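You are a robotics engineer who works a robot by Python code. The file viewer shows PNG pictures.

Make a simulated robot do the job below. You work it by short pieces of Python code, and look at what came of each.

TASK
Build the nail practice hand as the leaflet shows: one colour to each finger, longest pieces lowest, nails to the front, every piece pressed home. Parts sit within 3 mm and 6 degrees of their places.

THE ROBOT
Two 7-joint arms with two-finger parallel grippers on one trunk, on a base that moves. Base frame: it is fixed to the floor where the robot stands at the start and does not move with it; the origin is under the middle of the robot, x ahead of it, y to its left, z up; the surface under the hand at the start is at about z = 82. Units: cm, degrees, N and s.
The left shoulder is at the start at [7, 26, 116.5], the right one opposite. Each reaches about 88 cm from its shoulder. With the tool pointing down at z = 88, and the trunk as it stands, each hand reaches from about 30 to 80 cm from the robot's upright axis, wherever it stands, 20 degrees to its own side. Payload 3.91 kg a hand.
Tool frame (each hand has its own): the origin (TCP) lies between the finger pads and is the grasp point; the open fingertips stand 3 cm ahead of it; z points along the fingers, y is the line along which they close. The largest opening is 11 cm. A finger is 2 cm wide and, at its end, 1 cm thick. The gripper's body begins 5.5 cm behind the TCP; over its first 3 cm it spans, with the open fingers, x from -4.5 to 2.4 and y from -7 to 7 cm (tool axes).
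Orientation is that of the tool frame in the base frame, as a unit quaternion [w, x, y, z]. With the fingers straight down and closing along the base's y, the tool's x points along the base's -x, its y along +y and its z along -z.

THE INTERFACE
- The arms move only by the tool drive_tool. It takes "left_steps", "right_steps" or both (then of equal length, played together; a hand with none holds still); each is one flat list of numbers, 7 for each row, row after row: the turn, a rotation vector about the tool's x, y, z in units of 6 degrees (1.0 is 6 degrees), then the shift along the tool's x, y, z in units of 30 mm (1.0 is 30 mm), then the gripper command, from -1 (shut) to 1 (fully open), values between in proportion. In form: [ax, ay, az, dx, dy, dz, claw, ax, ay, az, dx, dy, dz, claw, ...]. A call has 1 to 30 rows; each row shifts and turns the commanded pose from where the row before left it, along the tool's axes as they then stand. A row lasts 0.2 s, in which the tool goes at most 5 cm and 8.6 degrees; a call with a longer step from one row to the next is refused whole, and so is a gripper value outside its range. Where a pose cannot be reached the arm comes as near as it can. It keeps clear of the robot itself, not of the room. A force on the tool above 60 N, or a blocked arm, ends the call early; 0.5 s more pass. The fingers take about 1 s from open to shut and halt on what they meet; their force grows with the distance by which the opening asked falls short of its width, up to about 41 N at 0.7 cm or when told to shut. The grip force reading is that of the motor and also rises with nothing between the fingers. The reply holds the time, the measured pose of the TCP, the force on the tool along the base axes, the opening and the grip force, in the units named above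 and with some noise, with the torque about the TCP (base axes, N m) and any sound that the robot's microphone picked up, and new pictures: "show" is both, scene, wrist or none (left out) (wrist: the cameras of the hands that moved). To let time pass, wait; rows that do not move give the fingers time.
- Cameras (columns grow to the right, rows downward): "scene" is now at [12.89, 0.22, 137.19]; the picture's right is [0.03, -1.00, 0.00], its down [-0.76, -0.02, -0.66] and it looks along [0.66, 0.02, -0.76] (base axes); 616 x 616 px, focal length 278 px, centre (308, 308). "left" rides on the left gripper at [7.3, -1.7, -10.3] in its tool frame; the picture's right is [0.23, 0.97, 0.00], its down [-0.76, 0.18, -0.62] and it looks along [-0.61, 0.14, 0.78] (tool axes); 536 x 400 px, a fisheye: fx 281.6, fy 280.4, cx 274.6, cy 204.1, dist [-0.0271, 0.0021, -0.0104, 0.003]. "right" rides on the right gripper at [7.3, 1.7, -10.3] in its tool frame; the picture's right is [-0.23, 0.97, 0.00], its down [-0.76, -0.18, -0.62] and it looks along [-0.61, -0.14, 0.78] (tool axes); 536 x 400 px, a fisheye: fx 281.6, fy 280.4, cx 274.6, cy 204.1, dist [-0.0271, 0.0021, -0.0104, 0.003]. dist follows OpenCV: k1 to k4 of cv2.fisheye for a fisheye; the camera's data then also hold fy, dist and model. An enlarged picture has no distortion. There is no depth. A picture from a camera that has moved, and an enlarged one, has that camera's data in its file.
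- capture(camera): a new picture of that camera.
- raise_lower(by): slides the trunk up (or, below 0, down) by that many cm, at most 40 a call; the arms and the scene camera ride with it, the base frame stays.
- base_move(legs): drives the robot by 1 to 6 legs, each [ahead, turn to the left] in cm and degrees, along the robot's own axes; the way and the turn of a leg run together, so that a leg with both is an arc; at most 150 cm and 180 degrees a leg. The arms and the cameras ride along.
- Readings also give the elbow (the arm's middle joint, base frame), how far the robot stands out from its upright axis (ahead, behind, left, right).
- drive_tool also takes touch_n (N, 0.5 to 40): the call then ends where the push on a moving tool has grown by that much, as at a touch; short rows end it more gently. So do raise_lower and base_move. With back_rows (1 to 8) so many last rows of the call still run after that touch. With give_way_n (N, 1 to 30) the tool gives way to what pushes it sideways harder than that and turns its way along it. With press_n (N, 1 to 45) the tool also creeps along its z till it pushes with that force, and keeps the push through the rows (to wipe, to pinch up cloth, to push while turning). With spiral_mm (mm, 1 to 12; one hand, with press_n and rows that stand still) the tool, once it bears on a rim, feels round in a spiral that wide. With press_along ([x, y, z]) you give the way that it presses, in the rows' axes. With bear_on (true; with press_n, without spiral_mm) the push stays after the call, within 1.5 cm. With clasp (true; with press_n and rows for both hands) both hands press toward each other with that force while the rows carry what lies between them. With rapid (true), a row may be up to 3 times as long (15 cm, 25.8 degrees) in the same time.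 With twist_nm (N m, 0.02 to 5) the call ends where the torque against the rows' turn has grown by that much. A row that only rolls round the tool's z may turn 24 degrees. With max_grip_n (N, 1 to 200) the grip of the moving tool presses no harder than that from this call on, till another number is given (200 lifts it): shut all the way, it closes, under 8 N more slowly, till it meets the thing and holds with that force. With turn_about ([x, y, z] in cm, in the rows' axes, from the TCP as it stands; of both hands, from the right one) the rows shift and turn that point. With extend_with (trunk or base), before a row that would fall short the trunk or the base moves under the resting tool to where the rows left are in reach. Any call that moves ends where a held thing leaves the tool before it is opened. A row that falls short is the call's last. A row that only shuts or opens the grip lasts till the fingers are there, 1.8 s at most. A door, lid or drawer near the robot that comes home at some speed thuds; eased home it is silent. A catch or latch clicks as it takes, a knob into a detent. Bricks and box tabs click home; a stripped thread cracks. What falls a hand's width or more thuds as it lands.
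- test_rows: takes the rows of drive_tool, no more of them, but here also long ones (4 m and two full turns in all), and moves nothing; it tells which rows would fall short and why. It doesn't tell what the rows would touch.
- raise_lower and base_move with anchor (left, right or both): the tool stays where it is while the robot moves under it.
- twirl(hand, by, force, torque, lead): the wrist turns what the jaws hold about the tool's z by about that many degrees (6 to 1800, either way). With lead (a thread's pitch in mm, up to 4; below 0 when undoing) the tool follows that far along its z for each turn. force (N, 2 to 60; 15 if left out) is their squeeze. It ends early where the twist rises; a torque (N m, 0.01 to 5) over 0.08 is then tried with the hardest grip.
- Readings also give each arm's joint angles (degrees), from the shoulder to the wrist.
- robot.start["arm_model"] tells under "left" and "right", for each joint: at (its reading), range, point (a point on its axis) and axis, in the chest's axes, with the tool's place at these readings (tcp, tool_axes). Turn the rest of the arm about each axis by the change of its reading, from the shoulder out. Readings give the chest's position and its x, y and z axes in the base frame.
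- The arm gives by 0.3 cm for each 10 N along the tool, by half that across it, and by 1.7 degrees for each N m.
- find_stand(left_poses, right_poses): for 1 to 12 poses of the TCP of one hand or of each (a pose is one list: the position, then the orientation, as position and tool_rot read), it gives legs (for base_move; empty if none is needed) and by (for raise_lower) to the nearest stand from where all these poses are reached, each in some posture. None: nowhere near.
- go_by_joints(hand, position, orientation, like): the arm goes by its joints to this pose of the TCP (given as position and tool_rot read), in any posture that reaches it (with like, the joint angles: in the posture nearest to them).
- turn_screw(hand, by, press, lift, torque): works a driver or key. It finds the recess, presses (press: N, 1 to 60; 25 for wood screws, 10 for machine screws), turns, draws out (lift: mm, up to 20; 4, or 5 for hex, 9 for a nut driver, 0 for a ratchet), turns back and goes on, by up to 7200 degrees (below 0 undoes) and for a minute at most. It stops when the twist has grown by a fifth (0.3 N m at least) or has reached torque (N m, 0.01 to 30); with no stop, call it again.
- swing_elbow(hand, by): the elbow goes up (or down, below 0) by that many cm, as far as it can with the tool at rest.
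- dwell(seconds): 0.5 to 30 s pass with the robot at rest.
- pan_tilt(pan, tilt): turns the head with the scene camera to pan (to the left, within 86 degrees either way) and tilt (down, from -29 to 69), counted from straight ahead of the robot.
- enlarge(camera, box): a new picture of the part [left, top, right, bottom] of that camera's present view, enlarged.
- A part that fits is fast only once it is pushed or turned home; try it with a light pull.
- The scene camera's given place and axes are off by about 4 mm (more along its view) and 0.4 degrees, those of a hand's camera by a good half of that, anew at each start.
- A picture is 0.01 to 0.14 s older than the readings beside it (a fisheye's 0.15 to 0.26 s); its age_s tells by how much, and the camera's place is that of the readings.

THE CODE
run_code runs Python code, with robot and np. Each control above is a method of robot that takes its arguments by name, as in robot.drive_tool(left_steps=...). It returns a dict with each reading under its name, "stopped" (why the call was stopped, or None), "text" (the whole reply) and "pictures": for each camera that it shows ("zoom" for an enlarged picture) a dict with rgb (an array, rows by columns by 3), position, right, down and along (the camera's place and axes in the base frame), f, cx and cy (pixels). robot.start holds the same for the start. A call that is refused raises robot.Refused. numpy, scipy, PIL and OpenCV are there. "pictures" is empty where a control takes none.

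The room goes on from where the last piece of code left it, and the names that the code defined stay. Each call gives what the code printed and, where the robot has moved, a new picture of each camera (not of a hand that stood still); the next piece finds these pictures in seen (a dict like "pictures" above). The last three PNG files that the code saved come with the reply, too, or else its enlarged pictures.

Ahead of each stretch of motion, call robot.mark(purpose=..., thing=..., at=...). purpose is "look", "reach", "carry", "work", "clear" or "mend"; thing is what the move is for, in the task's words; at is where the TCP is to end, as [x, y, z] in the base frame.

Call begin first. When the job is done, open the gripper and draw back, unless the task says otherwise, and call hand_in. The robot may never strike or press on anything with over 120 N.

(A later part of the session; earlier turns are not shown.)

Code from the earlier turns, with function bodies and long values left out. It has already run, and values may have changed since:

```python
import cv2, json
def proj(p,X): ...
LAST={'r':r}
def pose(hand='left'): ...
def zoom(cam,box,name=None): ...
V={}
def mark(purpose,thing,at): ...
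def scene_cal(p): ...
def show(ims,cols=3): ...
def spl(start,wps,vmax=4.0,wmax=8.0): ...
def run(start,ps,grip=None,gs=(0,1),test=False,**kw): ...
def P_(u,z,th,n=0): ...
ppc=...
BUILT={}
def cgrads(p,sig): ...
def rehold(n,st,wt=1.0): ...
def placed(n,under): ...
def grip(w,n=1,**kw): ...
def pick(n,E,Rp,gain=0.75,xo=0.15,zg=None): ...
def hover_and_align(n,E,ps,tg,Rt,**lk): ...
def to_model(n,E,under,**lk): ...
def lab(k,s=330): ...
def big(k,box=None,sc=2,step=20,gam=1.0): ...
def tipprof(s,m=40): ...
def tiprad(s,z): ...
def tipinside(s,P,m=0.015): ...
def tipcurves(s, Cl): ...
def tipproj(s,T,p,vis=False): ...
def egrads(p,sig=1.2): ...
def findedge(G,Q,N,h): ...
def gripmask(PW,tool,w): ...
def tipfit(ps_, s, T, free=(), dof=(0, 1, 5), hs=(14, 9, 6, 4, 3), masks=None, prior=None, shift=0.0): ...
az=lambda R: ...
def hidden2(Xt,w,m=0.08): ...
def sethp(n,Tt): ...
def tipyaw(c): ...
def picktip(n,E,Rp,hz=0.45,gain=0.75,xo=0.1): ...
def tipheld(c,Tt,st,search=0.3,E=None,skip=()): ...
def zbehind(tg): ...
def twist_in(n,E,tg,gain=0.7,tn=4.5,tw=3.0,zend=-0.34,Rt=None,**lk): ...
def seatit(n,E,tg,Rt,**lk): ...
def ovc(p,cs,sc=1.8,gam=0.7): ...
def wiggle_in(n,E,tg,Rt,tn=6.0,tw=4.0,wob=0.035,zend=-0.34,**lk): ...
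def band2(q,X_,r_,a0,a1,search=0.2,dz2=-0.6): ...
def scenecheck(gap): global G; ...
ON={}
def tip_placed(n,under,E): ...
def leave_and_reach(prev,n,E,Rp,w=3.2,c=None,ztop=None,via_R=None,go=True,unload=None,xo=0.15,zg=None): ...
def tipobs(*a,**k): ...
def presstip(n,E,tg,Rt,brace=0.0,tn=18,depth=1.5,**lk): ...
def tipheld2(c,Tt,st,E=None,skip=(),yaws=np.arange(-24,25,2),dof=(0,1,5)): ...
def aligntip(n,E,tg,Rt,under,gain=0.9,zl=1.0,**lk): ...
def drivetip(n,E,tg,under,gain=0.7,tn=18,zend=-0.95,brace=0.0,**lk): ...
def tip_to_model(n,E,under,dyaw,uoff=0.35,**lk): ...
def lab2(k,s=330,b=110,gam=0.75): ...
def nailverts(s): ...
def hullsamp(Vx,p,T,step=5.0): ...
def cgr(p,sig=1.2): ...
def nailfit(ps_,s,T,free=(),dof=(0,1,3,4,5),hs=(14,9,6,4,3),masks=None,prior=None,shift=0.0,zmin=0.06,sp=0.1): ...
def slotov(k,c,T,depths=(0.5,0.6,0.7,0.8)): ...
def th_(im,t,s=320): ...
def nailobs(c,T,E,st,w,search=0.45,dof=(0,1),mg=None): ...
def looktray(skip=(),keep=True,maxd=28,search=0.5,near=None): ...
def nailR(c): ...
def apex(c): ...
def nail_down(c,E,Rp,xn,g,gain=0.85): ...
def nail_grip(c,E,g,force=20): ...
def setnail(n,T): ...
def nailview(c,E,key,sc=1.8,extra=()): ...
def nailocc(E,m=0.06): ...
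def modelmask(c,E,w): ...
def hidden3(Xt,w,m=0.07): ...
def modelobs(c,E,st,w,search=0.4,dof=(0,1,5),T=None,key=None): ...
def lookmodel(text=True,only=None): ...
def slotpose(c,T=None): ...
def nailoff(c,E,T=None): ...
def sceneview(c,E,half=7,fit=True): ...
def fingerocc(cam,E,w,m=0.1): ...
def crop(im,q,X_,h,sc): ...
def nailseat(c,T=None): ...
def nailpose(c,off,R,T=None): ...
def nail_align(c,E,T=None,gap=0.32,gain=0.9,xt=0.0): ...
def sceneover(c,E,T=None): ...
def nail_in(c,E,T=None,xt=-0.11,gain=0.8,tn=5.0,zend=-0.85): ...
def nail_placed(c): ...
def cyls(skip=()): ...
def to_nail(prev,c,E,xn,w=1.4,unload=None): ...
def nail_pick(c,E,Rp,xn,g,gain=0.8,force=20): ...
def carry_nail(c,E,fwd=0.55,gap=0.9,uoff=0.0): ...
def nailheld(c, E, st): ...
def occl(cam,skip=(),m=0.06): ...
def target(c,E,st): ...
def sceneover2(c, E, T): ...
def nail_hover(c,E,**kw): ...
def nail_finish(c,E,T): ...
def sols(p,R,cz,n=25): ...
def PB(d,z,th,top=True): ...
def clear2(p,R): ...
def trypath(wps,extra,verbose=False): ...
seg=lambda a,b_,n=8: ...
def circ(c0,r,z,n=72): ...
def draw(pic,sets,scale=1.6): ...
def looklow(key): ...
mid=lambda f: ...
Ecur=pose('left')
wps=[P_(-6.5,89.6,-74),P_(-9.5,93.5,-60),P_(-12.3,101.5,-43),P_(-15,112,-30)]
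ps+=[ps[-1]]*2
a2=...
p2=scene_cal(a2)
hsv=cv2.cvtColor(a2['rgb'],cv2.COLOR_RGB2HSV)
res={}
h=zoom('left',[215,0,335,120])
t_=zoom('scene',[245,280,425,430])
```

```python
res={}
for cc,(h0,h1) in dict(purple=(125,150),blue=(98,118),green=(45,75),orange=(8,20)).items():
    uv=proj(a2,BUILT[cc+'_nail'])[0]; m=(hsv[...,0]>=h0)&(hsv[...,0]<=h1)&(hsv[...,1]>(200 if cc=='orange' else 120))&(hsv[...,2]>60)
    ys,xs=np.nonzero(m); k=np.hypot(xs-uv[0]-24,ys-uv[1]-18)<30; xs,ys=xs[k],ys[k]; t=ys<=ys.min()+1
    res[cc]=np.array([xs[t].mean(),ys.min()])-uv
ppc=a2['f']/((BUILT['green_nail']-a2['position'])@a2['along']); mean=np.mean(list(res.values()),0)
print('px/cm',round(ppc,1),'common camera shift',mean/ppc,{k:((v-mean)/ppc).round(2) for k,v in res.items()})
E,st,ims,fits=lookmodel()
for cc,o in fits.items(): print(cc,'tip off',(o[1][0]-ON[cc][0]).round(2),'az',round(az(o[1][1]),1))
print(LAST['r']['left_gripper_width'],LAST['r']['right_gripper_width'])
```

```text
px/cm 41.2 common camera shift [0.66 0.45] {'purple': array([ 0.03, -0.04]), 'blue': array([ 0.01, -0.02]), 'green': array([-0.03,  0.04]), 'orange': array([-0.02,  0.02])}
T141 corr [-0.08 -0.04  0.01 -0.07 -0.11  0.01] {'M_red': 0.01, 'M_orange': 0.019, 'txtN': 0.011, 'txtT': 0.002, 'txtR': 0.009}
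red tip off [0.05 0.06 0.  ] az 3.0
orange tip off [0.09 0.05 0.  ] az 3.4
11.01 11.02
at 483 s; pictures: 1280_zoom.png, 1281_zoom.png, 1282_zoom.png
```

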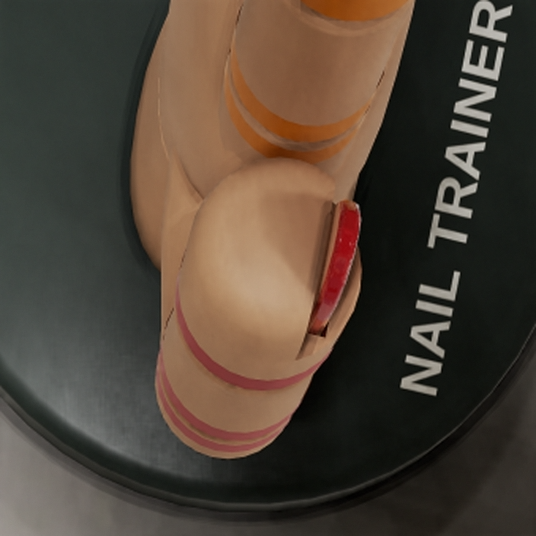

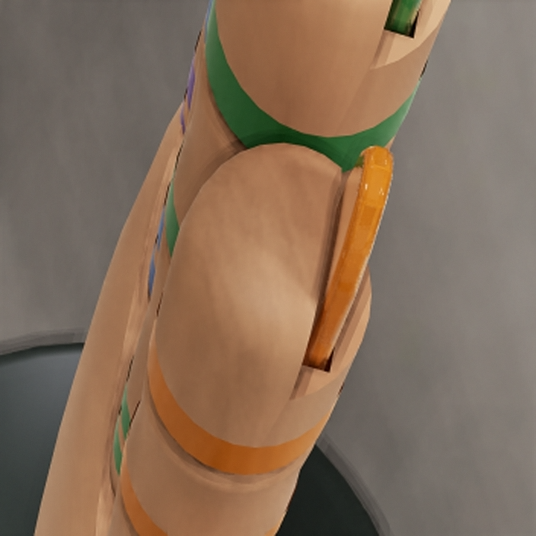

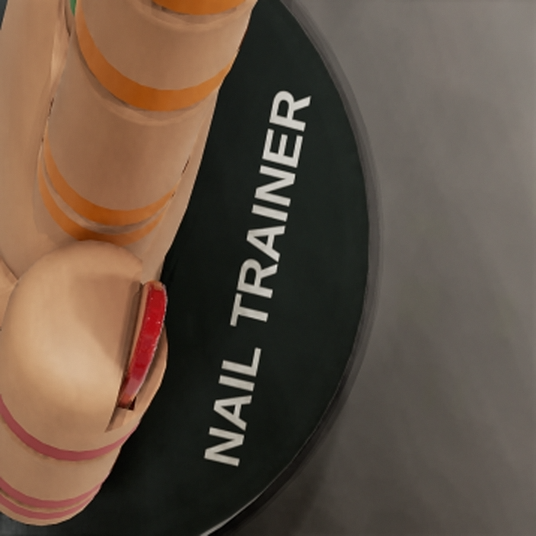

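Request:
hand_in()

```text
Handed in.
```

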